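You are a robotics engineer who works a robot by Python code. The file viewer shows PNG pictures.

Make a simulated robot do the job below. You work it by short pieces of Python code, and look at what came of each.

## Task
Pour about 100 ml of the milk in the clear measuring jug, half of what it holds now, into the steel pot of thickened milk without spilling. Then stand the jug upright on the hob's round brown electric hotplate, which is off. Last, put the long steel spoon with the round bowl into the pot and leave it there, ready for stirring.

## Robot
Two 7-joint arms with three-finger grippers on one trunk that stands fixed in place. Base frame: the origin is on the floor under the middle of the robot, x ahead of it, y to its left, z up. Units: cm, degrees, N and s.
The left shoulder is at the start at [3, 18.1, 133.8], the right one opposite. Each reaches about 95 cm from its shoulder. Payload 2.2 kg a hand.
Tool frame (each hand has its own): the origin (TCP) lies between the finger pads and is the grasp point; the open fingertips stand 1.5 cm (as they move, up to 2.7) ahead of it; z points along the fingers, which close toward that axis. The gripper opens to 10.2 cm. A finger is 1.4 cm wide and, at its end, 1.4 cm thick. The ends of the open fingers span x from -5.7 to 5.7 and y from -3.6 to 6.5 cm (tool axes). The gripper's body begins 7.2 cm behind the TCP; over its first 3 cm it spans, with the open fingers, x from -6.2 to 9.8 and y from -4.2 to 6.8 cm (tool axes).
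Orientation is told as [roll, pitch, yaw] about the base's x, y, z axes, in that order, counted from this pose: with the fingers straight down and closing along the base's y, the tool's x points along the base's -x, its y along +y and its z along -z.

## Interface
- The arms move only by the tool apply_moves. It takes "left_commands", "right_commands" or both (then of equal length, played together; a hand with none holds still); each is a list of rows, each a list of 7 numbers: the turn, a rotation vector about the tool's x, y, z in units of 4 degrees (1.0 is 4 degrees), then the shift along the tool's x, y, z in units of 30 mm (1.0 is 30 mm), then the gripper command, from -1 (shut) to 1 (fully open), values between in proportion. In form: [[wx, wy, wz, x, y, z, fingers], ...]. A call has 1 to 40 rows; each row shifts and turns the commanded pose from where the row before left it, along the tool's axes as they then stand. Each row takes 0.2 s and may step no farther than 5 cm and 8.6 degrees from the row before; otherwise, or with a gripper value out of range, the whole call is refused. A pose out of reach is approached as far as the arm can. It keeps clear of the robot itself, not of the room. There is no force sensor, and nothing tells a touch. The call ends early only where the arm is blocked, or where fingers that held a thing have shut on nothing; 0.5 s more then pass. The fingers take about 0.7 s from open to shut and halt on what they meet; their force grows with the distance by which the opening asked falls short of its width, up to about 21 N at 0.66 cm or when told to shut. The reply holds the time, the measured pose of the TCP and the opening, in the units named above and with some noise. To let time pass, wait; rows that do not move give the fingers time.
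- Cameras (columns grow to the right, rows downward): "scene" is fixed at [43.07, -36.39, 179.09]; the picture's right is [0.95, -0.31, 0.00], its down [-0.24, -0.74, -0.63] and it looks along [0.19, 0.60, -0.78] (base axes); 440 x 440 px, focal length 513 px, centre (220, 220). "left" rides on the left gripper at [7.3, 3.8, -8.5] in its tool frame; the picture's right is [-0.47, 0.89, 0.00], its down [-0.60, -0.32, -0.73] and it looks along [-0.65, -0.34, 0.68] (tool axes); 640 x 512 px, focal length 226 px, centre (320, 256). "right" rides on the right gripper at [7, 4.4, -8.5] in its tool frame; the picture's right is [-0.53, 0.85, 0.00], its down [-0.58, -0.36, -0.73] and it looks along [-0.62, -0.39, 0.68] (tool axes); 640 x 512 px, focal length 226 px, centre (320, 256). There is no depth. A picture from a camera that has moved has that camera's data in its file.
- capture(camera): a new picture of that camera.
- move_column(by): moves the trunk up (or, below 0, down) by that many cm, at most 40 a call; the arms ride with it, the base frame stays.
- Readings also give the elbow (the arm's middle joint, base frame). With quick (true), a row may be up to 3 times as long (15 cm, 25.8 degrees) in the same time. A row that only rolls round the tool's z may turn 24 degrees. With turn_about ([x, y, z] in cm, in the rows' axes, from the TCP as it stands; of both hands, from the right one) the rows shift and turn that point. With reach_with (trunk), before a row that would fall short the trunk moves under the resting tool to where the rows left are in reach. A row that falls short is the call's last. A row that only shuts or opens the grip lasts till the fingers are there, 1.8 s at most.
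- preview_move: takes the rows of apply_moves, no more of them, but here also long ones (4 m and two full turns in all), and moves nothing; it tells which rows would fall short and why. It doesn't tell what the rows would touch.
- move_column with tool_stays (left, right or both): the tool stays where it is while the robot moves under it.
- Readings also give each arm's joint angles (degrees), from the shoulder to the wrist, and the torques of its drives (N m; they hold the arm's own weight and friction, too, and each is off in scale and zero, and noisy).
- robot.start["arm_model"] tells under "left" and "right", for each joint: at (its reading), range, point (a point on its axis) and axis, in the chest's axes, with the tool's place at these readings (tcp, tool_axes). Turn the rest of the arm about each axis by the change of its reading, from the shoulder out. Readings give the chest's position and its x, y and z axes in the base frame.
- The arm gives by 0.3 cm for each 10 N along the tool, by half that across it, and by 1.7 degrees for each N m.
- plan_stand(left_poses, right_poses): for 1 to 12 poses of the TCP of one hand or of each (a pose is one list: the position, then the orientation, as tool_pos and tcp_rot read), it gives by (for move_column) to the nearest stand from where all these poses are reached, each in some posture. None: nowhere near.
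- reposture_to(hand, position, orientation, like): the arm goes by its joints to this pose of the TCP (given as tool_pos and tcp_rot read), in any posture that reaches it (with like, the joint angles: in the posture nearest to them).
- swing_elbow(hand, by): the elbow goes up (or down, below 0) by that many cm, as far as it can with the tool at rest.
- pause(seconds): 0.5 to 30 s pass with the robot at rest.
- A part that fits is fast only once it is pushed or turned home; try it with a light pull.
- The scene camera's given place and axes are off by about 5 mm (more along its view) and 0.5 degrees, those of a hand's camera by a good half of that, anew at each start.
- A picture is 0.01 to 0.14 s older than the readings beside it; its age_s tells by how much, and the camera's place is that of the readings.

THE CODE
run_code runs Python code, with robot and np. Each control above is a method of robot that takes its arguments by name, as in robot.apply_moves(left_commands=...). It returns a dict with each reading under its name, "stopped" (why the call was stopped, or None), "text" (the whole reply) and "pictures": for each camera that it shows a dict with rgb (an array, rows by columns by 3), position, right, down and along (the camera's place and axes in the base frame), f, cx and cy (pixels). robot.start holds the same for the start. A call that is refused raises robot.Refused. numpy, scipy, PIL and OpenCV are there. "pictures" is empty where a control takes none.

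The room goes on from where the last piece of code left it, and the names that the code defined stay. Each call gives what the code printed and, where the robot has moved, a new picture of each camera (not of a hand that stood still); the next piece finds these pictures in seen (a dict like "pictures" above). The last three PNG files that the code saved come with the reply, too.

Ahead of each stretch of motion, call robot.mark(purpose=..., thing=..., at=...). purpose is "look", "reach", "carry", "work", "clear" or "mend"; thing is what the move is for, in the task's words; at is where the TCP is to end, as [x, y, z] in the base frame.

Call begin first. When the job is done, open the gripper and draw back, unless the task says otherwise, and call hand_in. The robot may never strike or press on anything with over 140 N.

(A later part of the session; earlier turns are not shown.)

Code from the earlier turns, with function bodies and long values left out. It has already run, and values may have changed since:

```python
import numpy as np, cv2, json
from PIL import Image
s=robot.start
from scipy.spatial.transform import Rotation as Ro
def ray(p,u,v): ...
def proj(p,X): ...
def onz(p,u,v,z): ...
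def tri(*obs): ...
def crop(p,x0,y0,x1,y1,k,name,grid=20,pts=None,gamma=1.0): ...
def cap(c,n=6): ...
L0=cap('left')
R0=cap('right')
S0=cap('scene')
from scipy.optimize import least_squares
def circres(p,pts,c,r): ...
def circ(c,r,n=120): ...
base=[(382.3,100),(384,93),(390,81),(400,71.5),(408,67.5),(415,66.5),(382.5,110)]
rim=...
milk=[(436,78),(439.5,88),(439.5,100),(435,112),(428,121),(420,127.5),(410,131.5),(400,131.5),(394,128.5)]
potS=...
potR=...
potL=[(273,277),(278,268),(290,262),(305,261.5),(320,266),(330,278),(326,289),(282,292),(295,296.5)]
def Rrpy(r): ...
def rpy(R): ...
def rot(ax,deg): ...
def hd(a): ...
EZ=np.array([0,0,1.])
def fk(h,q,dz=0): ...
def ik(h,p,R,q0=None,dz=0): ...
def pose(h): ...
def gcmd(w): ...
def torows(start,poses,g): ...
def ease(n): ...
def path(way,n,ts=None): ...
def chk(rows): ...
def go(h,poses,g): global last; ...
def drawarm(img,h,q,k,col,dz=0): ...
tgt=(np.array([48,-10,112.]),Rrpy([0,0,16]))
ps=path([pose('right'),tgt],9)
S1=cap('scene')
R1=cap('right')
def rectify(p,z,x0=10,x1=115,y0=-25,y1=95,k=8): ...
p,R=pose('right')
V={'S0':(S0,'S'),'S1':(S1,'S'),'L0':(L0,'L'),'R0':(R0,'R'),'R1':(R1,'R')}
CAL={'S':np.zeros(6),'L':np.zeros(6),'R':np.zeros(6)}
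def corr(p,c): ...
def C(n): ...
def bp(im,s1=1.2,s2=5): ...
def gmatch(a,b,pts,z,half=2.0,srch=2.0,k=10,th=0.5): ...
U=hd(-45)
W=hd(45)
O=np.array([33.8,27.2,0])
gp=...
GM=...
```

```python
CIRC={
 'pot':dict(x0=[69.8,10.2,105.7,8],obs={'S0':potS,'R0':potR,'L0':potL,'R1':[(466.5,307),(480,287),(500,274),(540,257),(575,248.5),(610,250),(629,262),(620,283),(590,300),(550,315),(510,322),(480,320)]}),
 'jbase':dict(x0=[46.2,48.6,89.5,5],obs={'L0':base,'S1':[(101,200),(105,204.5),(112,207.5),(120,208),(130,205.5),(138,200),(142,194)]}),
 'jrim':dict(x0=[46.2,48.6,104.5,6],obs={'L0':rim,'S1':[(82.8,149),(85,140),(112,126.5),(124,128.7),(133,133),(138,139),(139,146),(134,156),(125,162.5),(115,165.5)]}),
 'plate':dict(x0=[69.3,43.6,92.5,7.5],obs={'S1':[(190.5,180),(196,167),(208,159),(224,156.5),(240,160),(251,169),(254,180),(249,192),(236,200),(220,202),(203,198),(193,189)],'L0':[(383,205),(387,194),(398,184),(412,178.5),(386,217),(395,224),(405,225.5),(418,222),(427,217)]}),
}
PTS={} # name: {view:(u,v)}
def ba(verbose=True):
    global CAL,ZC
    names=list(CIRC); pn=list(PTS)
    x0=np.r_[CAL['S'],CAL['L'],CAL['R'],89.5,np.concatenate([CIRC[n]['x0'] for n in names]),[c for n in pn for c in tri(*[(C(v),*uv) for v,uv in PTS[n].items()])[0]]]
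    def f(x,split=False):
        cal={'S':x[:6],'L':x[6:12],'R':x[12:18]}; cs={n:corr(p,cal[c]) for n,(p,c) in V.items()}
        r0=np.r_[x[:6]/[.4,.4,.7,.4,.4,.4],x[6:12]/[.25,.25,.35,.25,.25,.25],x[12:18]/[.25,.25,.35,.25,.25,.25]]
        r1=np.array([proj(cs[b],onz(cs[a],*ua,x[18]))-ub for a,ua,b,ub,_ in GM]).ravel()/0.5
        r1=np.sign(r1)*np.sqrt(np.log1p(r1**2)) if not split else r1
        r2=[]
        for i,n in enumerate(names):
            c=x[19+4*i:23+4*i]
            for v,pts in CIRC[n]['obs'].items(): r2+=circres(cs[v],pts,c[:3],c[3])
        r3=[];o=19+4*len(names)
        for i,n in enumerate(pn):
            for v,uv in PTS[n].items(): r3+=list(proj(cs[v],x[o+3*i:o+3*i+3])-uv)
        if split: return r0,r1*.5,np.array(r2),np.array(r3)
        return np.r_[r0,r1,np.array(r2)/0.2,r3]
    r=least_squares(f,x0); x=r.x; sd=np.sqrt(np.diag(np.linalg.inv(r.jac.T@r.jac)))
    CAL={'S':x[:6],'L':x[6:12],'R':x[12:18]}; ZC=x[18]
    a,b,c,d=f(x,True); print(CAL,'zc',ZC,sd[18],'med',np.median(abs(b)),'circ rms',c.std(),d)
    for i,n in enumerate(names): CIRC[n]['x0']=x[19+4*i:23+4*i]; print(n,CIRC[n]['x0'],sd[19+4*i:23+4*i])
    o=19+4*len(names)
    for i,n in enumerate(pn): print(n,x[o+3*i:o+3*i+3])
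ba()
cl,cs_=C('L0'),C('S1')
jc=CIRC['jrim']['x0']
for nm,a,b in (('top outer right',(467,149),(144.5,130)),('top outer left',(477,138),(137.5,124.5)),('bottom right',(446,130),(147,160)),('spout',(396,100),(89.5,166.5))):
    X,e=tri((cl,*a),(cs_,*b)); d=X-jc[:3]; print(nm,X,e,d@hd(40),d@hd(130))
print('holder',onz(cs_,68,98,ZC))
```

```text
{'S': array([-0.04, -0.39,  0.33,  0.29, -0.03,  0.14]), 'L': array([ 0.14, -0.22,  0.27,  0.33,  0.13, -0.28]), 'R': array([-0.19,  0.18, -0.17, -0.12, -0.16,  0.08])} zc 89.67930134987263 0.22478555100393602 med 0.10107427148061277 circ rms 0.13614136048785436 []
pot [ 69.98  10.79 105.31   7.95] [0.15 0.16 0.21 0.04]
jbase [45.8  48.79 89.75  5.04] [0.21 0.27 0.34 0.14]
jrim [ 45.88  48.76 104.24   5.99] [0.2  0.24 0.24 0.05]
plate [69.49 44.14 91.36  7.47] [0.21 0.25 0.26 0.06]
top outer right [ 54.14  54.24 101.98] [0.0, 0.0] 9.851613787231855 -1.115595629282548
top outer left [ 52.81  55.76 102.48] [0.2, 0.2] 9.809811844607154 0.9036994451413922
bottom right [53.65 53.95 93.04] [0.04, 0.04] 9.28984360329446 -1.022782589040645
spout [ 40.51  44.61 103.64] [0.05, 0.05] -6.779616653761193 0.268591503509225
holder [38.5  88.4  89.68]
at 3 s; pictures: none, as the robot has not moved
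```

```python
def onplane(p,u,v,p0,n):
    o,d=ray(p,u,v); return o+d*((np.array(p0)-o)@n)/(d@n)
print('upstand foot',[(onz(cs_,u,v,ZC)-O)@W for u,v in ((200,119),(280,145))])
print('hob corners',onz(C('S0'),83,277,ZC),onz(cs_,366,412,ZC),onz(cs_,200.5,130,ZC))
for u,v in ((255,9),(380,41),(100,0),(0,0)): print('wall',onplane(cs_,u,v,O+56*W,W))
for u,v in ((600,500),(639,511),(530,500)): print('wallL',onplane(cl,u,v,O+56*W,W))
def jugR(ha):  # jug frame: x to the spout, z up ; ha = heading of the handle
    return rot(EZ,ha+180)
def graspR(al):
    z=np.array([0,np.cos(np.radians(al)),-np.sin(np.radians(al))]); f=np.array([1.,0,0])
    best=None
    for a in (90,210,330):
        B=np.array([f,np.cross(z,f),z]).T@rot(EZ,-a)
        c=B@[7.3,3.8,-8.5]
        if best is None or c[2]>best[0]: best=(c[2],B,a,c)
    return best[1:]
AL=33
G,a,c=graspR(AL);print(a,c)
gJ=np.array([-9.2,0,8.6])
JC=np.array([45.85,48.8,ZC])
def tcp_of(Jp,JR): return Jp+JR@gJ, JR@G
LIP=np.array([6.9,0,14.3]); POT=CIRC['pot']['x0']; PL=CIRC['plate']['x0']
def pourJ(sa,th,lip):
    JR=rot(EZ,sa)@rot([0,1,0],th); return np.array(lip)-JR@LIP,JR
tests={'grasp':tcp_of(JC,jugR(40))}
tests['pre']=(tests['grasp'][0]-6*tests['grasp'][1][:,2],tests['grasp'][1])
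for sa in (250,270):
    tests['up%d'%sa]=tcp_of(*pourJ(sa,0,POT[:3]-11*hd(sa)+[0,0,10]))
    tests['pour%d'%sa]=tcp_of(*pourJ(sa,76,POT[:3]-2*hd(sa)+[0,0,3]))
    tests['place%d'%sa]=tcp_of(PL[:3],rot(EZ,sa))
q=None
for k,(p,R) in tests.items():
    q,e=ik('left',p,R,q); P,_=fk('left',q); print(k,p,rpy(R),'q',q.round(0),round(e,2),'elbow',P[3],'wrist',P[5])
crop(L0,380,330,640,512,4,'a.png',20)
```

```text
upstand foot [np.float64(55.42131954483142), np.float64(55.73404939283665)]
hob corners [33.85 27.78 89.68] [ 76.22 -14.83  89.68] [69.87 64.08 89.68]
wall [ 81.31  58.88 123.83]
wall [100.15  40.04 123.85]
wall [ 52.23  87.96 116.04]
wall [ 27.11 113.08 107.63]
wallL [ 88.04  52.15 146.5 ]
wallL [ 85.36  54.83 147.21]
wallL [ 95.82  44.37 147.21]
90 [ 3.8  -3.15 10.75]
grasp [52.9  54.71 98.28] [ -0.  57. 130.] q [56. 63. 12. 45. 46. 71. 47.] 0.0 elbow [ 22.88  49.28 132.89] wrist [ 40.58  69.39 110.73]
pre [ 49.66  58.57 101.55] [ -0.  57. 130.] q [60. 58. 16. 41. 44. 77. 49.] 0.0 elbow [ 20.71  50.29 134.11] wrist [ 37.35  73.25 113.99]
up250 [ 79.25  36.25 109.61] [ -0.  57. 160.] q [25. 51. 23. 51. 73. 25. 65.] 0.0 elbow [ 33.38  36.07 141.73] wrist [ 61.24  42.82 122.06]
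pour250 [ 73.89  21.53 122.55] [-82.27  11.71 103.79] q [  2.  33.  32.  87.  14. -59.  75.] 0.0 elbow [ 31.81  25.88 152.55] wrist [ 51.75  16.73 125.57]
place250 [72.64 52.79 99.96] [ -0.  57. 160.] q [42. 69. 13. 35. 62. 42. 68.] 0.0 elbow [ 30.27  42.91 130.99] wrist [ 54.63  59.35 112.41]
up270 [ 69.98  37.89 109.61] [ -0.  57. 180.] q [ 25.  32.  33.  77. 150.  23.  -2.] 0.01 elbow [ 28.69  36.48 148.84] wrist [ 50.82  37.9  122.06]
pour270 [ 69.98  22.21 122.55] [-82.27  11.71 123.79] q [ 13.  -2.  95.  41. 164.  43. -84.] 11.39 elbow [ 20.48  26.57 145.51] wrist [ 47.13  24.96 123.24]
place270 [69.49 53.34 99.96] [ -0.  57. 180.] q [ 41.  51.  26.  53. 106.  25.  34.] 0.01 elbow [ 28.69  42.75 137.48] wrist [ 50.32  53.34 112.4 ]
at 3 s; pictures: a.png
```

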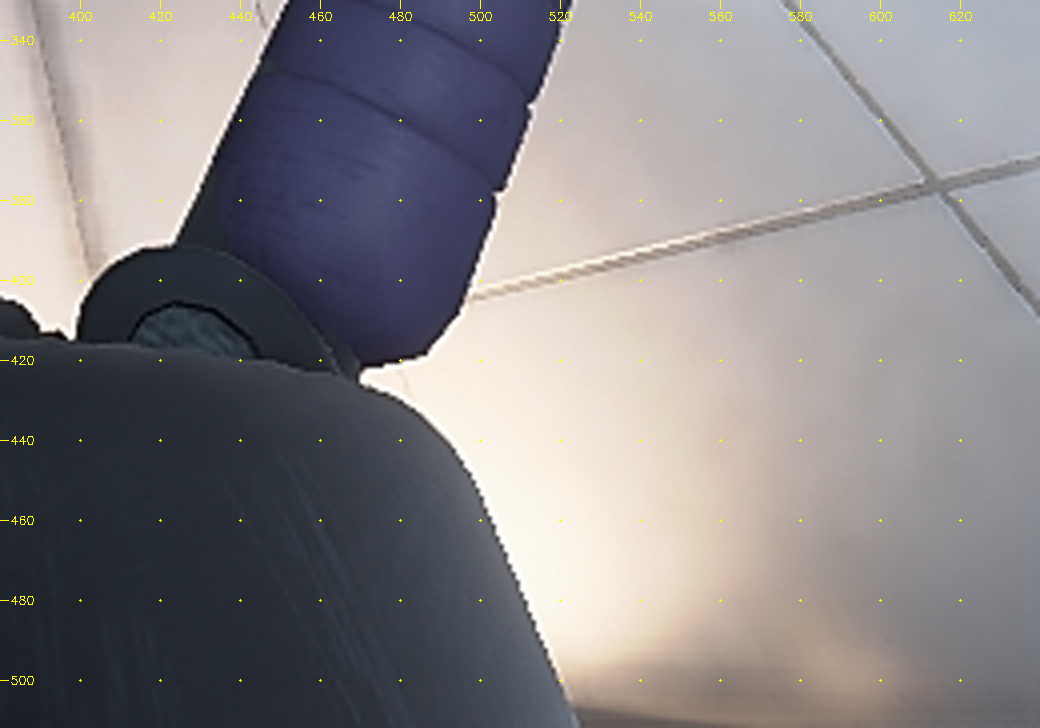

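```python
def trace(h,ps,step=1,q=None):
    for i,(p,R) in enumerate(ps):
        q,e=ik(h,p,R,q); P,_=fk(h,q)
        if i%step==0 or i==len(ps)-1: print(i,p.round(1),'q',q.round(0),round(e,1),'elb',P[3].round(0),'v%.0f'%((P[3]-O)@W),'wr',P[5].round(0),'v%.0f'%((P[5]-O)@W))
    return q
def camat(h,p,R):
    ref,(p0,Q)=(L0,L0['tool']) if h=='left' else (R0,(np.array(s['right_tool_pos']),Rrpy(s['right_tcp_rot'])))
    c=dict(ref); T=R@Q.T; c['position']=p+T@(ref['position']-p0)
    for k in('right','down','along'): c[k]=T@ref[k]
    return c
pg,Rg=tests['grasp']
mid=(np.array([40,51,117.]),(Ro.from_matrix(pose('left')[1])*Ro.from_rotvec(0.7*Ro.from_matrix(pose('left')[1].T@Rg).as_rotvec())).as_matrix())
print(rpy(mid[1]))
for m in (mid,(np.array([40,53,116.]),Rrpy([0,20,105]))):
    c=camat('left',*m); print(c['position'],proj(c,[[45.9,48.8,104],[45.9,48.8,90],[53,54.7,102],[38.5,88.4,90],[38.5,88.4,105],[38.5,88.4,120]]))
ps=path([pose('left'),(np.array([40,53,116.]),Rrpy([0,20,105]))],20);trace('left',ps,2)
```

```text
[-20.07  40.89  79.16]
[ 33.48  51.09 126.9 ] [[ 335.49  220.26]
 [ 376.14  213.62]
 [ 313.31  275.58]
 [ 497.84  445.  ]
 [ 514.52  580.52]
 [ 572.02 1047.57]]
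[ 37.44  48.19 126.53] [[273.3  156.72]
 [304.97 147.04]
 [239.37 217.94]
 [377.13 335.38]
 [382.49 407.35]
 [393.6  556.77]]
0 [ 35.1  34.9 135.1] q [ 13. -17.  20. 107. -21.  67.  -5.] 0.0 elb [  2.  30. 168.] v-20 wr [ 35.  35. 158.] v6
2 [ 35.3  35.9 134. ] q [ 16. -16.  20. 106. -20.  67.  -2.] 0.0 elb [  3.  31. 168.] v-19 wr [ 36.  36. 157.] v8
4 [ 35.8  37.6 132.2] q [ 20. -13.  20. 104. -18.  65.   4.] 0.0 elb [  5.  31. 168.] v-17 wr [ 37.  39. 155.] v10
6 [ 36.4  39.9 129.8] q [ 25.  -8.  20. 101. -15.  64.  11.] 0.0 elb [  7.  32. 167.] v-15 wr [ 37.  42. 152.] v13
8 [ 37.1  42.5 127. ] q [ 31.  -3.  20.  98. -12.  62.  19.] 0.0 elb [ 10.  34. 166.] v-12 wr [ 38.  46. 150.] v17
10 [ 37.9  45.3 124.2] q [36.  2. 20. 94. -8. 61. 28.] 0.0 elb [ 12.  36. 164.] v-9 wr [ 39.  50. 146.] v20
12 [ 38.6  47.9 121.4] q [41.  7. 20. 90. -4. 60. 36.] 0.0 elb [ 14.  38. 162.] v-6 wr [ 39.  54. 143.] v22
14 [ 39.2  50.2 119. ] q [44. 12. 20. 86. -0. 60. 44.] 0.0 elb [ 15.  40. 160.] v-4 wr [ 38.  57. 141.] v24
16 [ 39.7  51.9 117.2] q [46. 15. 20. 83.  2. 59. 50.] 0.0 elb [ 16.  41. 159.] v-3 wr [ 38.  59. 139.] v26
18 [ 40.   52.9 116.1] q [48. 17. 20. 81.  4. 59. 54.] 0.0 elb [ 16.  42. 158.] v-2 wr [ 38.  60. 138.] v26
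19 [ 40.  53. 116.] q [48. 17. 20. 81.  4. 59. 54.] 0.0 elb [ 16.  42. 158.] v-2 wr [ 38.  61. 137.] v27
at 3 s; pictures: none, as the robot has not moved
```

```python
gJ=np.array([-9.55,0,8.4])
pg,Rg=tcp_of(JC,jugR(40))
pre=(pg-5.5*Rg[:,2]+0.5*hd(40),Rg)
def geo(Ra,Rb,t): return Ra@Ro.from_rotvec(t*Ro.from_matrix(Ra.T@Rb).as_rotvec()).as_matrix()
Ra=pose('left')[1]
way=[pose('left'),(np.array([38,47,118.5]),geo(Ra,Rg,.6)),(np.array([45.5,56.5,109.5]),geo(Ra,Rg,.94)),pre]
ps=path(way,26); trace('left',ps,2)
rows=torows(pose('left'),ps,gcmd(4.4));print(chk(rows)); print(robot.preview_move(left_commands=rows)['text'])
def handpts(w):
    d=w/2+.7; P=[]
    for a in (90,210,330):
        for z in np.linspace(-1.7,2,5): P.append([*(d*hd(a))[:2],z,.7])
        for t in np.linspace(0,1,5): P.append([*(((d+1)*(1-t)+3.2*t)*hd(a))[:2],-1.7*(1-t)-7.2*t,.8])
    for z in (-8,-10,-12,-14):
        for a in range(0,360,20): P.append([*(3.4*hd(a))[:2],z,.8])
    for t in (-1.5,0,1.5): P.append([8-0.47*t,4.2+.88*t,-9.3,1.9])
    return np.array(P)
def jugdist(X,Jp,JR):
    Y=(X-Jp)@JR; r=np.hypot(Y[:,0],Y[:,1]); z=Y[:,2]
    return np.hypot(np.maximum(r-(5+np.clip(z,0,14.5)/14.5),0),np.maximum(z-14.5,0))
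H=handpts(4.3)
print([round(float((jugdist(p+H[:,:3]@R.T,JC,jugR(40))-H[:,3]).min()),1) for p,R in ps+[(pg+.5*hd(40),Rg),(pg,Rg)]])
```

```text
0 [ 35.   34.9 135. ] q [ 14. -17.  20. 107. -21.  67.  -5.] 0.0 elb [  2.  30. 168.] v-20 wr [ 35.  35. 158.] v6
2 [ 35.   35.5 133.9] q [ 17. -16.  20. 106. -18.  67.  -4.] 0.0 elb [  3.  31. 168.] v-19 wr [ 36.  37. 157.] v8
4 [ 35.1  36.8 131.9] q [ 22. -12.  20. 104. -13.  66.  -3.] 0.0 elb [  5.  31. 168.] v-17 wr [ 36.  40. 154.] v11
6 [ 35.4  38.6 129.2] q [ 29.  -7.  20. 101.  -7.  66.  -1.] 0.0 elb [  8.  33. 167.] v-14 wr [ 37.  44. 151.] v14
8 [ 36.   40.9 126. ] q [37. -1. 20. 97.  1. 67.  2.] 0.0 elb [ 11.  35. 165.] v-11 wr [ 37.  50. 147.] v18
10 [ 36.8  43.5 122.6] q [44.  7. 20. 92.  9. 69.  6.] 0.0 elb [ 13.  39. 162.] v-7 wr [ 36.  55. 142.] v22
12 [ 37.8  46.5 119.1] q [50. 15. 20. 85. 17. 71. 12.] 0.0 elb [ 15.  42. 158.] v-3 wr [ 35.  60. 137.] v25
14 [ 39.4  49.8 116. ] q [55. 23. 20. 78. 25. 74. 20.] 0.0 elb [ 16.  45. 154.] v0 wr [ 34.  65. 132.] v27
16 [ 42.1  53.3 113.3] q [58. 31. 19. 68. 34. 76. 31.] 0.0 elb [ 17.  48. 150.] v3 wr [ 34.  69. 128.] v30
18 [ 44.8  56.  110.4] q [60. 39. 19. 60. 39. 77. 39.] 0.0 elb [ 18.  49. 145.] v4 wr [ 34.  71. 124.] v32
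20 [ 47.2  57.5 106.8] q [60. 46. 19. 51. 42. 77. 44.] 0.0 elb [ 19.  50. 140.] v6 wr [ 36.  73. 120.] v33
22 [ 49.3  58.4 103.4] q [60. 54. 19. 42. 43. 77. 48.] 0.0 elb [ 20.  50. 136.] v7 wr [ 37.  73. 116.] v35
24 [ 50.4  58.7 101.3] q [59. 59. 19. 35. 44. 78. 51.] 0.0 elb [ 21.  50. 133.] v7 wr [ 38.  73. 114.] v36
25 [ 50.6  58.8 101.1] q [59. 60. 19. 33. 44. 79. 51.] 0.0 elb [ 21.  50. 132.] v7 wr [ 38.  73. 114.] v36
rows 26 max turn 9.3 max step 2.6
every row is in reach
[29.7, 29.2, 28.4, 27.4, 26.2, 24.8, 23.3, 21.6, 19.6, 17.6, 15.6, 13.6, 11.8, 10.0, 8.5, 7.0, 5.5, 4.1, 3.0, 2.5, 0.8, -0.4, 0.3, 0.9, 1.2, 1.4, -0.1, -0.6]
at 3 s; pictures: scene
```

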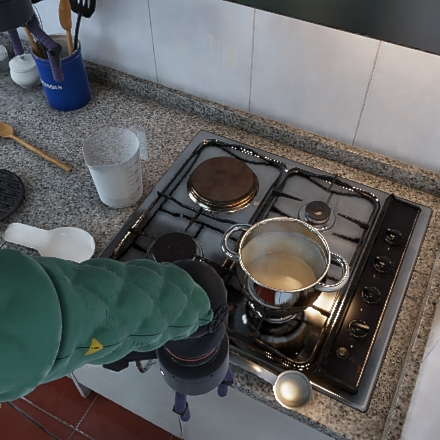

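```python
def toolcam(n,tool):
    c=C(n); p,R=tool; q=dict(c); q['position']=R.T@(c['position']-p)
    for k in('right','down','along'): q[k]=R.T@c[k]
    return q
TR=toolcam('R0',(np.array(s['right_tool_pos']),Rrpy(s['right_tcp_rot']))); TL=toolcam('L0',L0['tool'])
def fing(T,a,u,v,off):
    n=hd(a+90); n=n*np.sign(n@T['position']); X=onplane(T,u,v,off*n,n); return np.array([X@hd(a),X[2]])
print('open knuckle',fing(TR,330,155,232,.75),fing(TR,90,506,224,.75),fing(TL,330,134,227,.75),fing(TL,90,512,241,.75))
print('edge',fing(TR,330,130,238,.7),fing(TR,90,536,226,.7))
print('5.24 knuckle',fing(TR,330,241,234,.75),fing(TR,90,413,229,.75),'edge',fing(TR,330,222,238,.7),fing(TR,90,434,230,.7))
print('tip centre',fing(TR,330,272,192,0),fing(TR,90,380,188,0),'pad base',fing(TR,330,259,244,0),fing(TR,90,398,240,0),'root',fing(TR,330,238,385,0),fing(TR,90,428,382,0))
print('open tip centre',fing(TR,330,221,186,0),fing(TR,90,434,179,0),fing(TL,330,211,180,0),fing(TL,90,435,190,0))
crop(R1,190,160,480,400,4,'a.png',20,gamma=0.7)
```

```text
open knuckle [ 6.51 -3.44] [ 6.43 -3.58] [ 6.57 -3.31] [ 6.67 -3.41]
edge [ 6.95 -3.88] [ 6.94 -3.95]
5.24 knuckle [ 4.15 -2.3 ] [ 4.1  -2.32] edge [ 4.71 -2.75] [ 4.71 -2.71]
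tip centre [3.37 2.32] [3.41 2.26] pad base [ 3.34 -1.77] [ 3.41 -1.84] root [ 2.93 -7.09] [ 2.96 -7.08]
open tip centre [5.72 1.07] [5.75 0.89] [5.8  1.28] [5.95 1.07]
at 3 s; pictures: a.png
```

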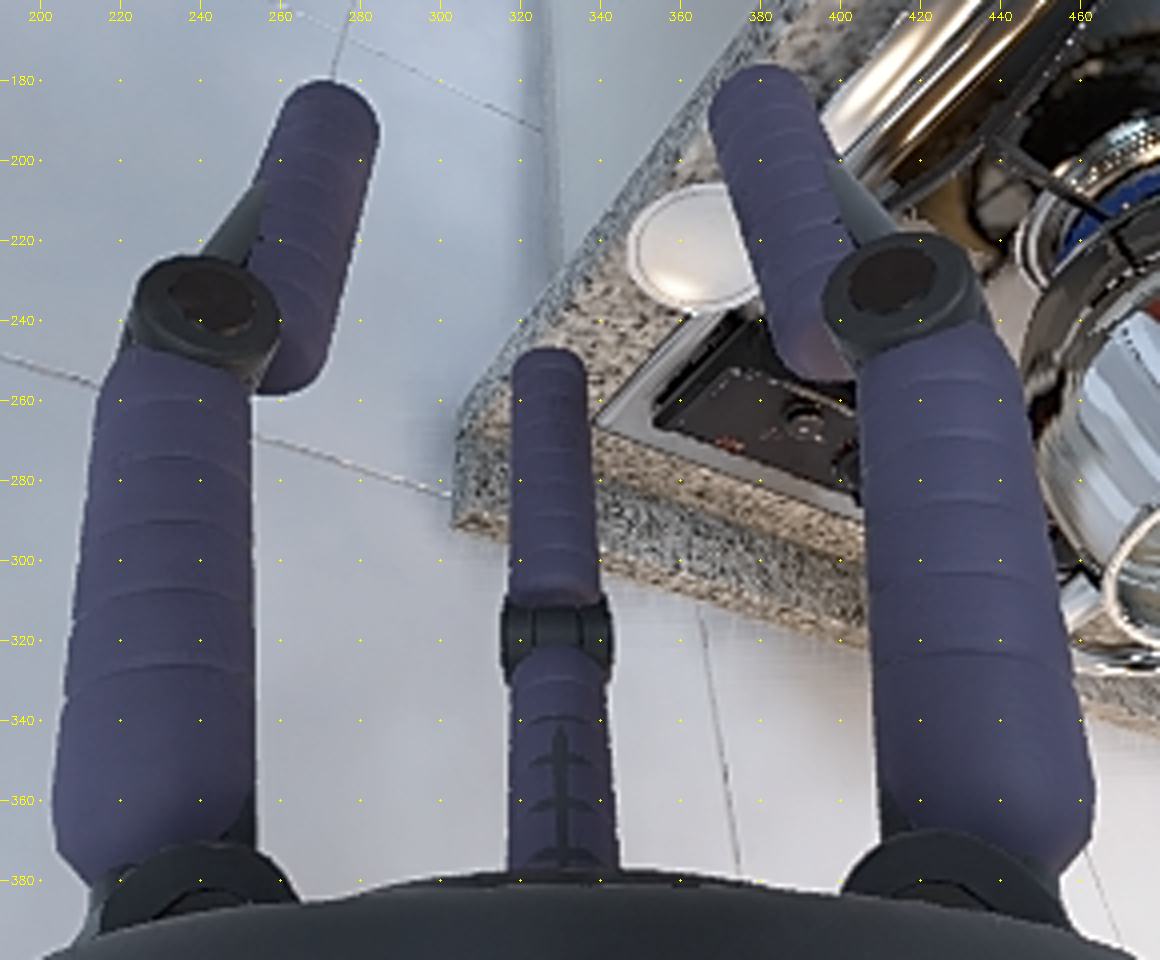

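```python
def handpts(w):
    d=w/2+.75; P=[]; zk=-7.3+np.sqrt(26-(d+.75-3)**2)
    for a in (90,210,330):
        for z in np.linspace(zk+.5,zk+4.4,5): P.append([*(d*hd(a))[:2],z,.7])
        for t in np.linspace(0,1,5): P.append([*(((d+.75)*(1-t)+3.*t)*hd(a))[:2],zk*(1-t)-7.2*t,.75])
    for z in (-8,-10,-12,-14):
        for a in range(0,360,20): P.append([*(3.4*hd(a))[:2],z,.8])
    for t in (-1.5,0,1.5): P.append([8-0.47*t,4.2+.88*t,-9.3,1.9])
    return np.array(P)
H=handpts(3.7)
pre=(pg-5.5*Rg[:,2]+0.6*hd(40),Rg)
way=[pose('left'),(np.array([35.5,39,117.5]),geo(Ra,Rg,.5)),(np.array([47.5,56.5,112]),geo(Ra,Rg,.92)),(pre[0]+[0,0,4.5],Rg),pre]
ps=path(way,30,ts=[0,.42,.78,.91,1]); trace('left',ps,2)
rows=torows(pose('left'),ps,gcmd(3.9));print(chk(rows)); print(robot.preview_move(left_commands=rows)['text'])
print([round(float((jugdist(p+H[:,:3]@R.T,JC,jugR(40))-H[:,3]).min()),1) for p,R in ps+[(pg+.5*hd(40),Rg),(pg,Rg)]])
```

```text
0 [ 35.   34.8 135. ] q [ 13. -17.  20. 107. -21.  67.  -5.] 0.0 elb [  2.  30. 168.] v-20 wr [ 35.  35. 158.] v6
2 [ 35.   34.8 133.6] q [ 15. -16.  20. 107. -19.  66.  -4.] 0.0 elb [  3.  31. 168.] v-19 wr [ 35.  36. 156.] v7
4 [ 35.   34.9 131.1] q [ 19. -13.  20. 108. -16.  64.  -1.] 0.0 elb [  5.  31. 168.] v-18 wr [ 36.  37. 154.] v9
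6 [ 35.1  35.3 127.9] q [ 24. -10.  21. 108. -11.  61.   1.] 0.0 elb [  7.  32. 167.] v-16 wr [ 36.  40. 150.] v11
8 [ 35.1  36.1 124.3] q [ 30.  -4.  21. 107.  -4.  59.   3.] 0.0 elb [  9.  34. 166.] v-13 wr [ 36.  43. 146.] v13
10 [ 35.3  37.2 120.8] q [ 37.   1.  20. 105.   4.  57.   5.] 0.0 elb [ 12.  36. 164.] v-9 wr [ 36.  47. 142.] v15
12 [ 35.5  38.7 118. ] q [ 43.   7.  20. 102.  12.  58.   7.] 0.0 elb [ 13.  39. 162.] v-6 wr [ 35.  51. 137.] v17
14 [ 36.7  41.7 116.1] q [49. 14. 20. 96. 20. 62. 11.] 0.0 elb [ 15.  42. 159.] v-3 wr [ 34.  56. 134.] v20
16 [ 40.3  47.4 114.9] q [54. 23. 19. 82. 28. 70. 21.] 0.0 elb [ 16.  45. 154.] v0 wr [ 35.  63. 131.] v26
18 [ 44.5  53.1 113.7] q [56. 33. 18. 66. 34. 76. 33.] 0.0 elb [ 18.  48. 149.] v3 wr [ 36.  69. 128.] v31
20 [ 47.6  56.6 111.9] q [58. 41. 18. 54. 39. 79. 43.] 0.0 elb [ 19.  49. 144.] v5 wr [ 37.  72. 125.] v34
22 [ 50.   58.4 108.2] q [58. 49. 19. 44. 43. 79. 50.] 0.0 elb [ 20.  50. 139.] v6 wr [ 38.  73. 121.] v36
24 [ 50.7  58.9 104.8] q [59. 54. 19. 38. 44. 78. 52.] 0.0 elb [ 21.  50. 136.] v7 wr [ 38.  74. 117.] v36
26 [ 50.7  58.9 102.5] q [59. 58. 19. 35. 44. 79. 51.] 0.0 elb [ 21.  50. 133.] v7 wr [ 38.  74. 115.] v36
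28 [ 50.7  58.9 101.2] q [59. 60. 20. 32. 44. 79. 51.] 0.0 elb [ 21.  50. 132.] v7 wr [ 38.  74. 114.] v36
29 [ 50.7  58.9 101.1] q [59. 60. 20. 32. 44. 79. 51.] 0.0 elb [ 21.  50. 132.] v7 wr [ 38.  74. 114.] v36
rows 30 max turn 8.8 max step 3.7
every row is in reach
[29.6, 29.0, 28.2, 27.2, 25.9, 24.4, 22.9, 21.3, 19.7, 17.8, 16.0, 14.2, 12.6, 11.1, 9.4, 8.0, 7.3, 6.7, 5.9, 5.2, 4.8, 4.0, 2.4, 1.5, 1.4, 1.5, 1.5, 1.6, 1.6, 1.6, 0.5, 0.1]
at 3 s; pictures: scene
```

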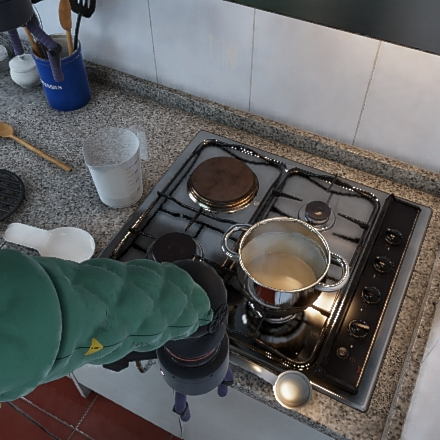

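```python
way=[pose('left'),(np.array([35.5,39,117.5]),geo(Ra,Rg,.5)),(np.array([48,56,111.5]),geo(Ra,Rg,.94))]
ps=path(way,25,ts=[0,.52,1])
robot.mark(purpose='reach',thing='clear measuring jug',at=pg.round(1).tolist())
r=go('left',ps,np.linspace(1,gcmd(3.9),8).tolist()+[gcmd(3.9)]*17)
L1=cap('left');L1['tool']=pose('left');V['L1']=(L1,'L');S2=cap('scene')
crop(L1,240,60,640,400,3,'a.png',20)
crop(S2,0,0,200,220,5,'b.png',20)
```

```text
rows 25 max turn 7.7 max step 2.6
None {'time_s': 9.1, 'left_tool_pos': [47.93, 55.83, 111.71], 'left_tcp_rot': [-6.3, 54.9, 117.6], 'left_width': 3.71, 'left_joint angles': [57.3, 40.6, 14.8, 60.8, 40.9, 75.9, 43.1], 'left_joint torques': [-4.33, -26.01, -14.39, -6.96, 1.01, 0.91, -0.09], 'left_elbow': [18.95, 48.91, 145.79], "left joints allow a turn about the tool's z of": [220.0, -130.0], 'chest position': [0.43, 0.32, 133.61]}
at 9 s; pictures: scene, left, a.png, b.png
```

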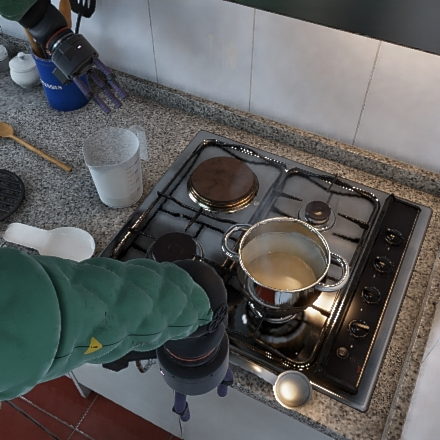

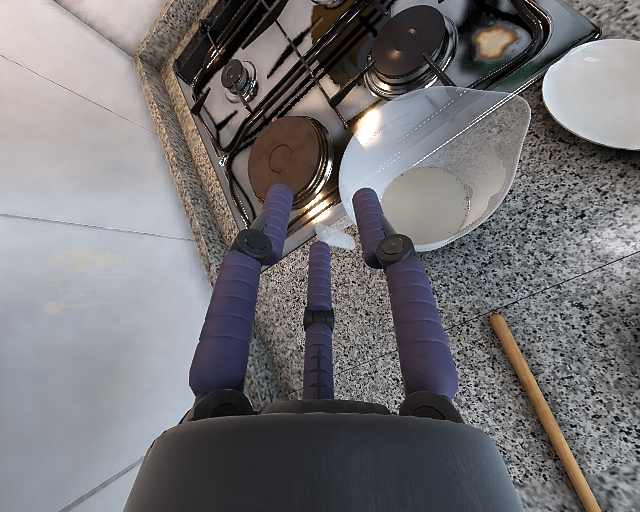

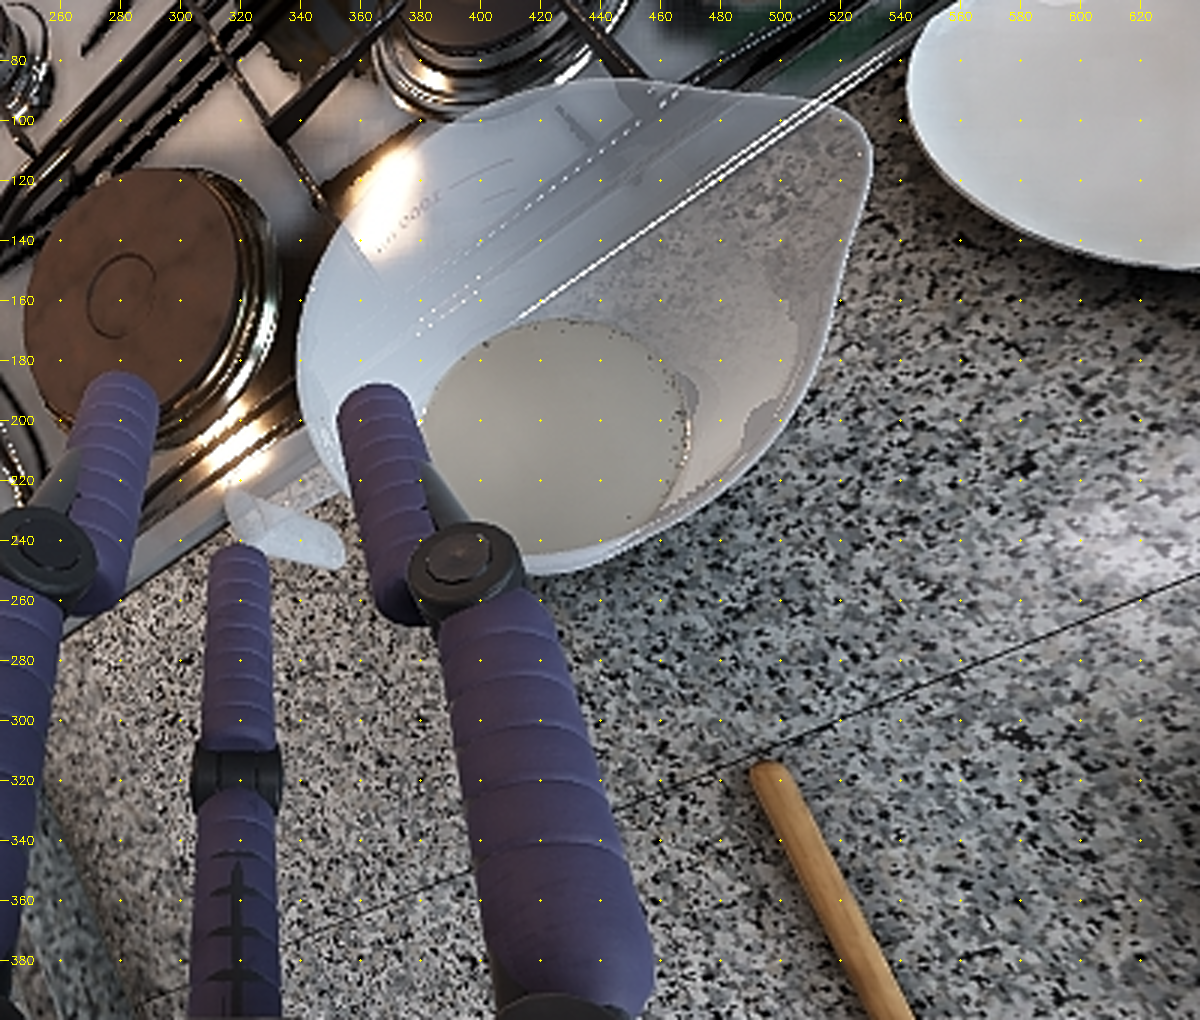

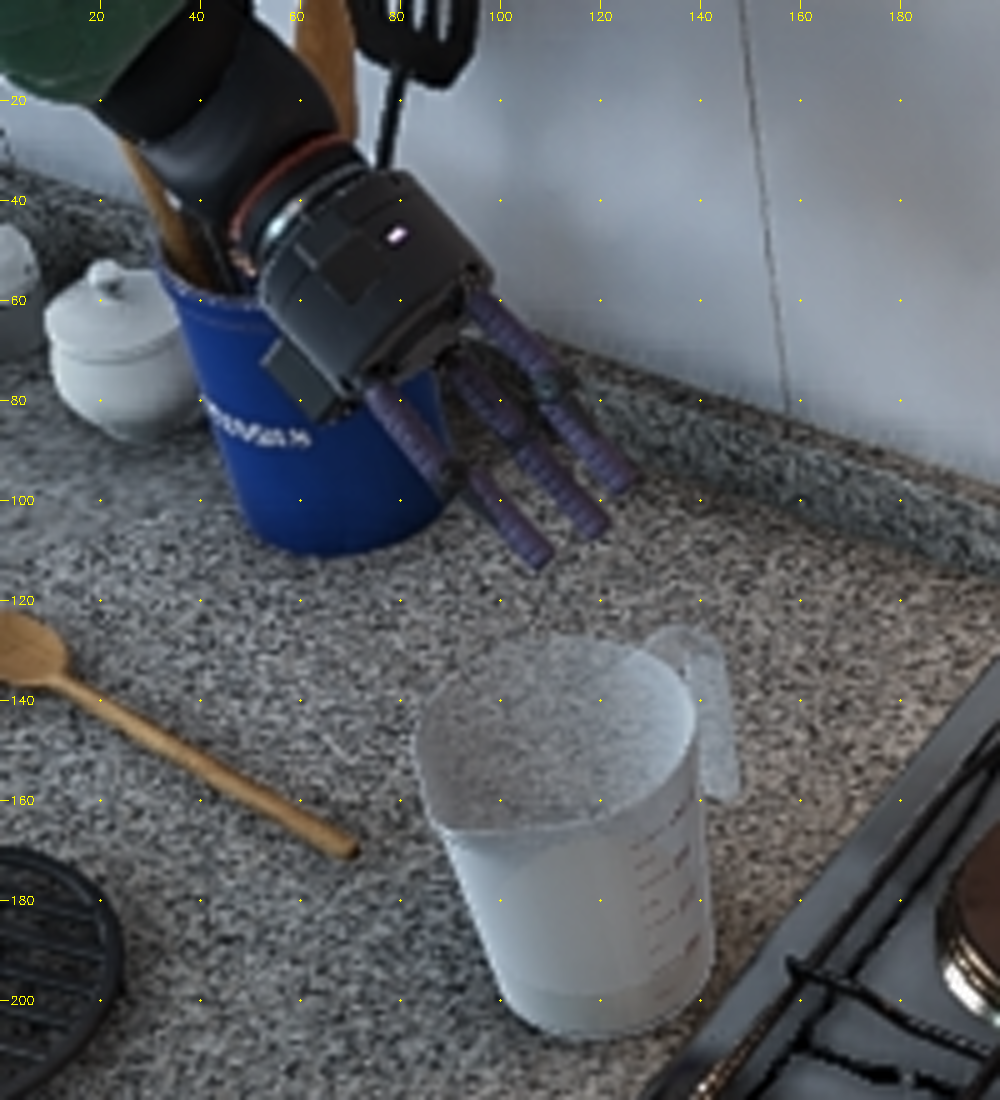

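```python
def edgefit(p,X,Nrm,rng=3,ch=None,sign=0):
    # X: 3D points on a predicted edge, Nrm: 3D outward directions ; returns refined pixels
    from scipy.ndimage import map_coordinates, gaussian_filter
    g=p['rgb'].astype(float); g=g.mean(2) if ch is None else g@np.array(ch)
    out=[]
    uv=proj(p,X); tg=np.gradient(uv,axis=0); tg/=np.linalg.norm(tg,axis=1)[:,None]; nn=np.stack([tg[:,1],-tg[:,0]],1)
    nn*=np.sign(np.sum(nn*(proj(p,X+0.05*Nrm)-uv),1))[:,None]
    ts=np.arange(-rng-1,rng+1.01,0.25)
    for q,n,t in zip(uv,nn,tg):
        pr=np.mean([map_coordinates(g,[(q[1]+ts*n[1]+a*t[1]-.5),(q[0]+ts*n[0]+a*t[0]-.5)],order=1,mode='nearest') for a in (-2,-1,0,1,2)],0)
        d=np.gradient(gaussian_filter(pr,2))[4:-4]; d=abs(d) if sign==0 else sign*d; i=d.argmax(); out.append([*(q+ts[4+i]*n),d[i]*4,ts[4+i]])
    return np.array(out)
for a,b in (('S1','L1'),('L0','L1'),('R0','L1')):
    m=gmatch(a,b,gp,ZC,srch=1.0,th=0.6); print(a,b,len(m),np.median([x[4][2:4] for x in m],0) if m else ''); GM+=m
CIRC['jrim']['obs']['L1']=[(339,180),(340,162),(348,140),(360,122),(380,103),(400,93),(420,87.5),(440,86),(341,200),(349,218),(425,251.5),(440,249),(460,240),(480,226),(500,203)]
CIRC['plate']['obs']['L1']=[(248,170),(250,155),(260,135),(275,121),(292,116),(308,121),(318,137),(319.5,155),(314,175),(302,193),(252,186)]
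CIRC['milk']=dict(x0=[46,48.7,93,5],obs={'L0':milk,'L1':[(383,192),(392,179),(405,170.5),(425,166),(445,169.5),(460,179),(469,195),(470,208),(465,224),(420,244.5)]})
PTS['hobFL']={'S0':(82.5,277),'L0':(285,92)}
PTS['platec']={'S1':(222.5,178),'L0':(409.5,202.5),'L1':(280.5,158.5)}
ba()
crop(L1,300,195,380,265,14,'a.png',10)
crop(L1,330,70,545,265,6,'b.png',10,pts=np.r_[proj(C('L1'),circ(CIRC['jrim']['x0'][:3],CIRC['jrim']['x0'][3])),proj(C('L1'),circ(CIRC['milk']['x0'][:3],CIRC['milk']['x0'][3]))])
```

```text
S1 L1 33 [-0.56 -0.59]
L0 L1 14 [-0.55 -0.56]
R0 L1 2 [-0.74 -0.49]
{'S': array([ 0.  , -0.18,  0.64,  0.3 , -0.13,  0.07]), 'L': array([-0.21, -0.09,  0.49,  0.46,  0.16, -0.38]), 'R': array([-0.24,  0.18, -0.2 , -0.1 , -0.21, -0.06])} zc 89.84725432782906 0.15719011049035556 med 0.11240255028639012 circ rms 0.14557107789081766 [-0.55  0.28  0.4   0.34 -0.31 -0.09 -0.04  1.55  0.65  0.46]
pot [ 69.76  10.64 105.34   7.91] [0.11 0.08 0.17 0.03]
jbase [45.62 48.35 89.91  5.  ] [0.14 0.16 0.3  0.13]
jrim [ 45.71  48.29 104.39   6.02] [0.1  0.07 0.17 0.04]
plate [69.07 43.57 91.74  7.36] [0.11 0.08 0.18 0.04]
milk [45.67 48.3  93.56  4.8 ] [0.12 0.08 0.39 0.1 ]
hobFL [33.56 27.42 89.89]
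platec [68.93 43.44 92.01]
at 9 s; pictures: a.png, b.png
```

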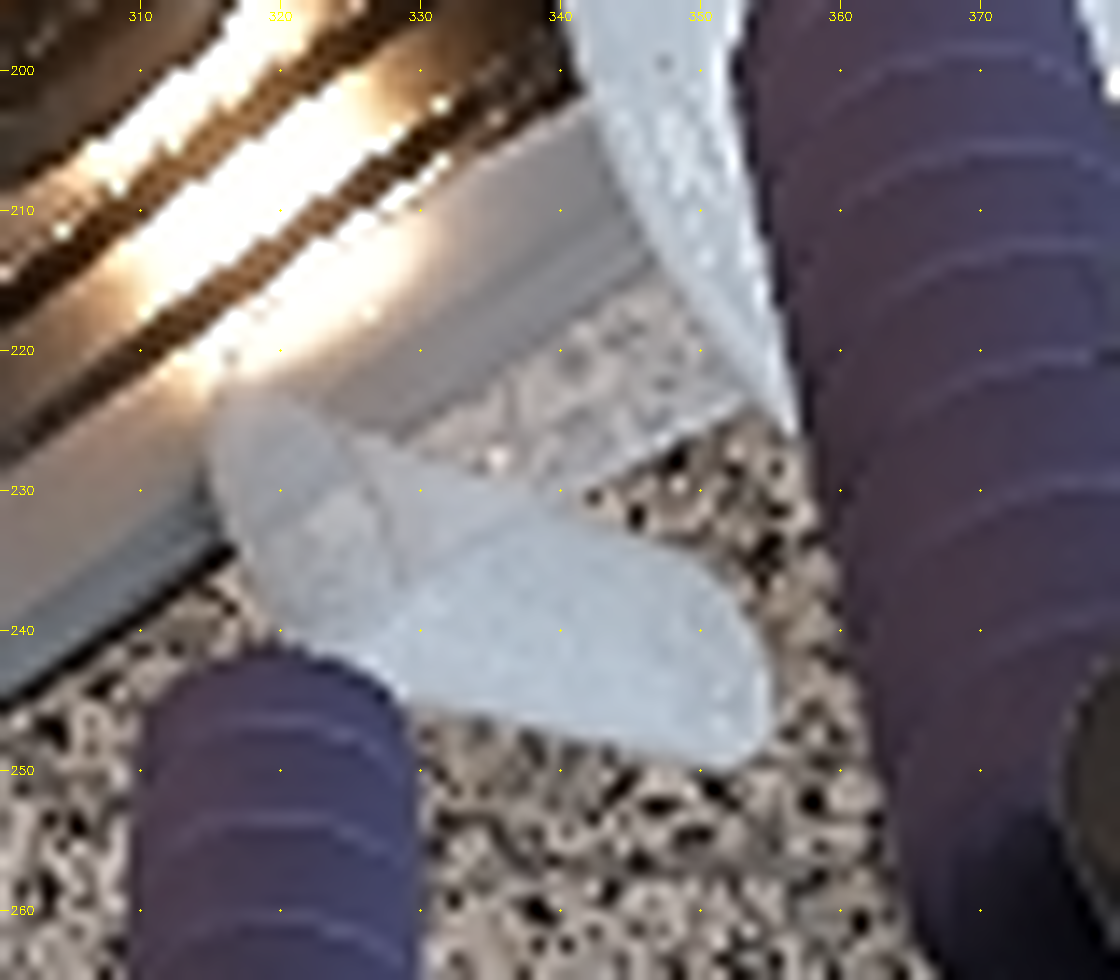

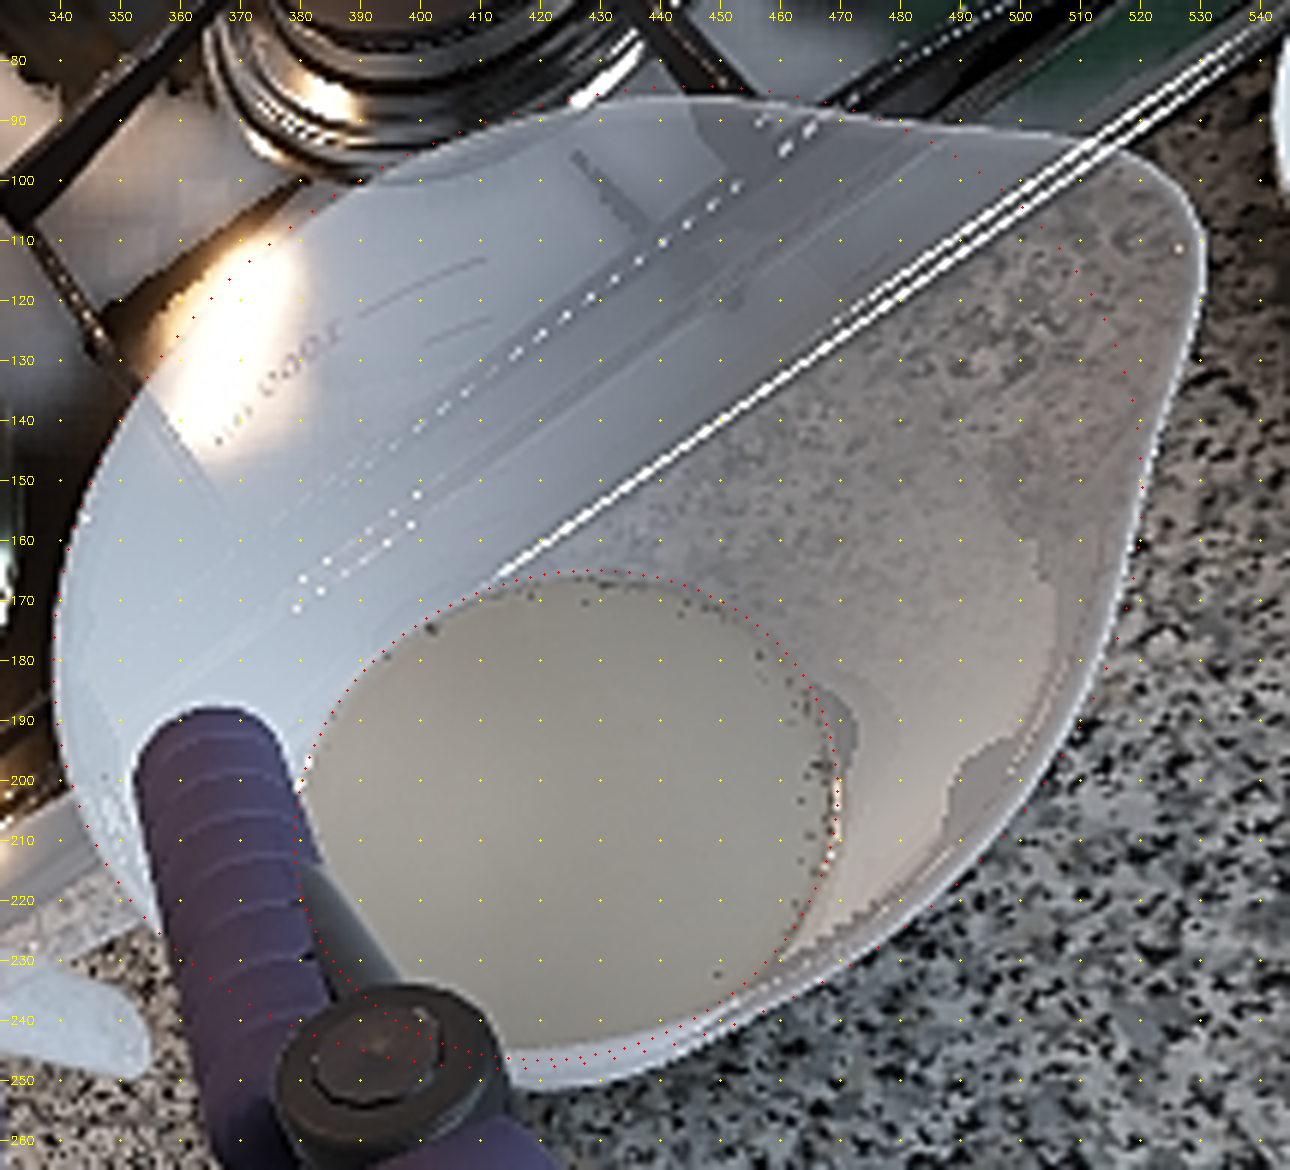

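```python
CIRC['jrim']['obs']['L1']=[(339,180),(341,162),(350,140),(363,122),(385,102.5),(400,95),(420,88.7),(440,86),(341.5,200),(350,217),(480,225),(500,203),(510,186)]
CIRC['jbase']['obs']['L1']=[(425,251.7),(440,249.5),(417,251.7)]
CIRC['milk']['obs']['L1']=[(383,192),(392,179),(405,170.3),(425,165.7),(445,168.5),(460,178),(468.5,195),(469.5,208),(465,222)]
ba()
JC=np.r_[CIRC['jrim']['x0'][:2],ZC]
def jl(X): d=X-JC; return np.array([d@hd(40),d@hd(130),d[2]])
c0,c1,cs_=C('L0'),C('L1'),C('S1')
X,e=tri((c1,527,103),(c0,395.5,100),(cs_,89.5,166.5));print('spout',jl(X),e)
X,e=tri((c1,350.5,242.5),(c0,452.5,126.5),(cs_,144,158));print('bar bottom centre',jl(X),e)
X,e=tri((c1,353,223),(c0,461,129.5));print('arm root near',jl(X),e)
for z in (12.5,13,13.5):
    print(z,'outer',jl(onz(c1,316.5,234,ZC+z)),'inner',jl(onz(c1,326.5,229.5,ZC+z)),'far',jl(onz(c1,318,222.5,ZC+z)),'near',jl(onz(c1,326,241,ZC+z)),'L0',jl(onz(c0,473,145,ZC+z)))
def bar(r0,t0,z,a=.5,b=1.1):
    t=np.linspace(0,2*np.pi,30); f=lambda x:np.sign(x)*abs(x)**.7
    return JC+np.outer(r0+a*f(np.cos(t)),hd(40))+np.outer(t0+b*f(np.sin(t)),hd(130))+[0,0,z]
B=np.vstack([bar(9.1,0,z) for z in (3.7,8,12.5)])
crop(L1,300,195,380,265,12,'a.png',10,pts=proj(c1,B));crop(L0,430,105,495,165,12,'b.png',10,pts=proj(c0,B));crop(S1,115,115,165,170,14,'c.png',10,pts=proj(cs_,B))
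```

```text
{'S': array([ 0.01, -0.18,  0.62,  0.3 , -0.13,  0.07]), 'L': array([-0.22, -0.08,  0.48,  0.46,  0.17, -0.38]), 'R': array([-0.24,  0.18, -0.2 , -0.1 , -0.2 , -0.06])} zc 89.8483997061287 0.15719193176521143 med 0.11120515615934323 circ rms 0.13073812221071526 [-0.55  0.28  0.4   0.34 -0.3  -0.09 -0.04  1.55  0.65  0.46]
pot [ 69.76  10.64 105.35   7.91] [0.11 0.08 0.17 0.03]
jbase [45.62 48.39 89.91  5.03] [0.13 0.1  0.3  0.1 ]
jrim [ 45.73  48.29 104.38   5.97] [0.1  0.07 0.17 0.04]
plate [69.07 43.57 91.74  7.36] [0.11 0.08 0.18 0.04]
milk [45.71 48.31 93.31  4.89] [0.13 0.08 0.47 0.14]
hobFL [33.55 27.41 89.89]
platec [68.93 43.44 92.01]
spout [-7.02  0.11 14.34] [0.14, 0.19, 0.18]
bar bottom centre [9.49 0.03 3.55] [0.09, 0.33, 0.25]
arm root near [ 6.29  0.83 12.37] [0.08, 0.08]
12.5 outer [10.01 -0.04 12.5 ] inner [ 8.88  0.07 12.5 ] far [ 9.41 -1.01 12.5 ] near [ 9.39  1.06 12.5 ] L0 [10.03 -0.13 12.5 ]
13 outer [ 9.82  0.15 13.  ] inner [ 8.72  0.25 13.  ] far [ 9.23 -0.8  13.  ] near [ 9.21  1.22 13.  ] L0 [ 9.66 -0.09 13.  ]
13.5 outer [ 9.63  0.33 13.5 ] inner [ 8.56  0.44 13.5 ] far [ 9.06 -0.58 13.5 ] near [ 9.04  1.38 13.5 ] L0 [ 9.29 -0.04 13.5 ]
at 9 s; pictures: a.png, b.png, c.png
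```

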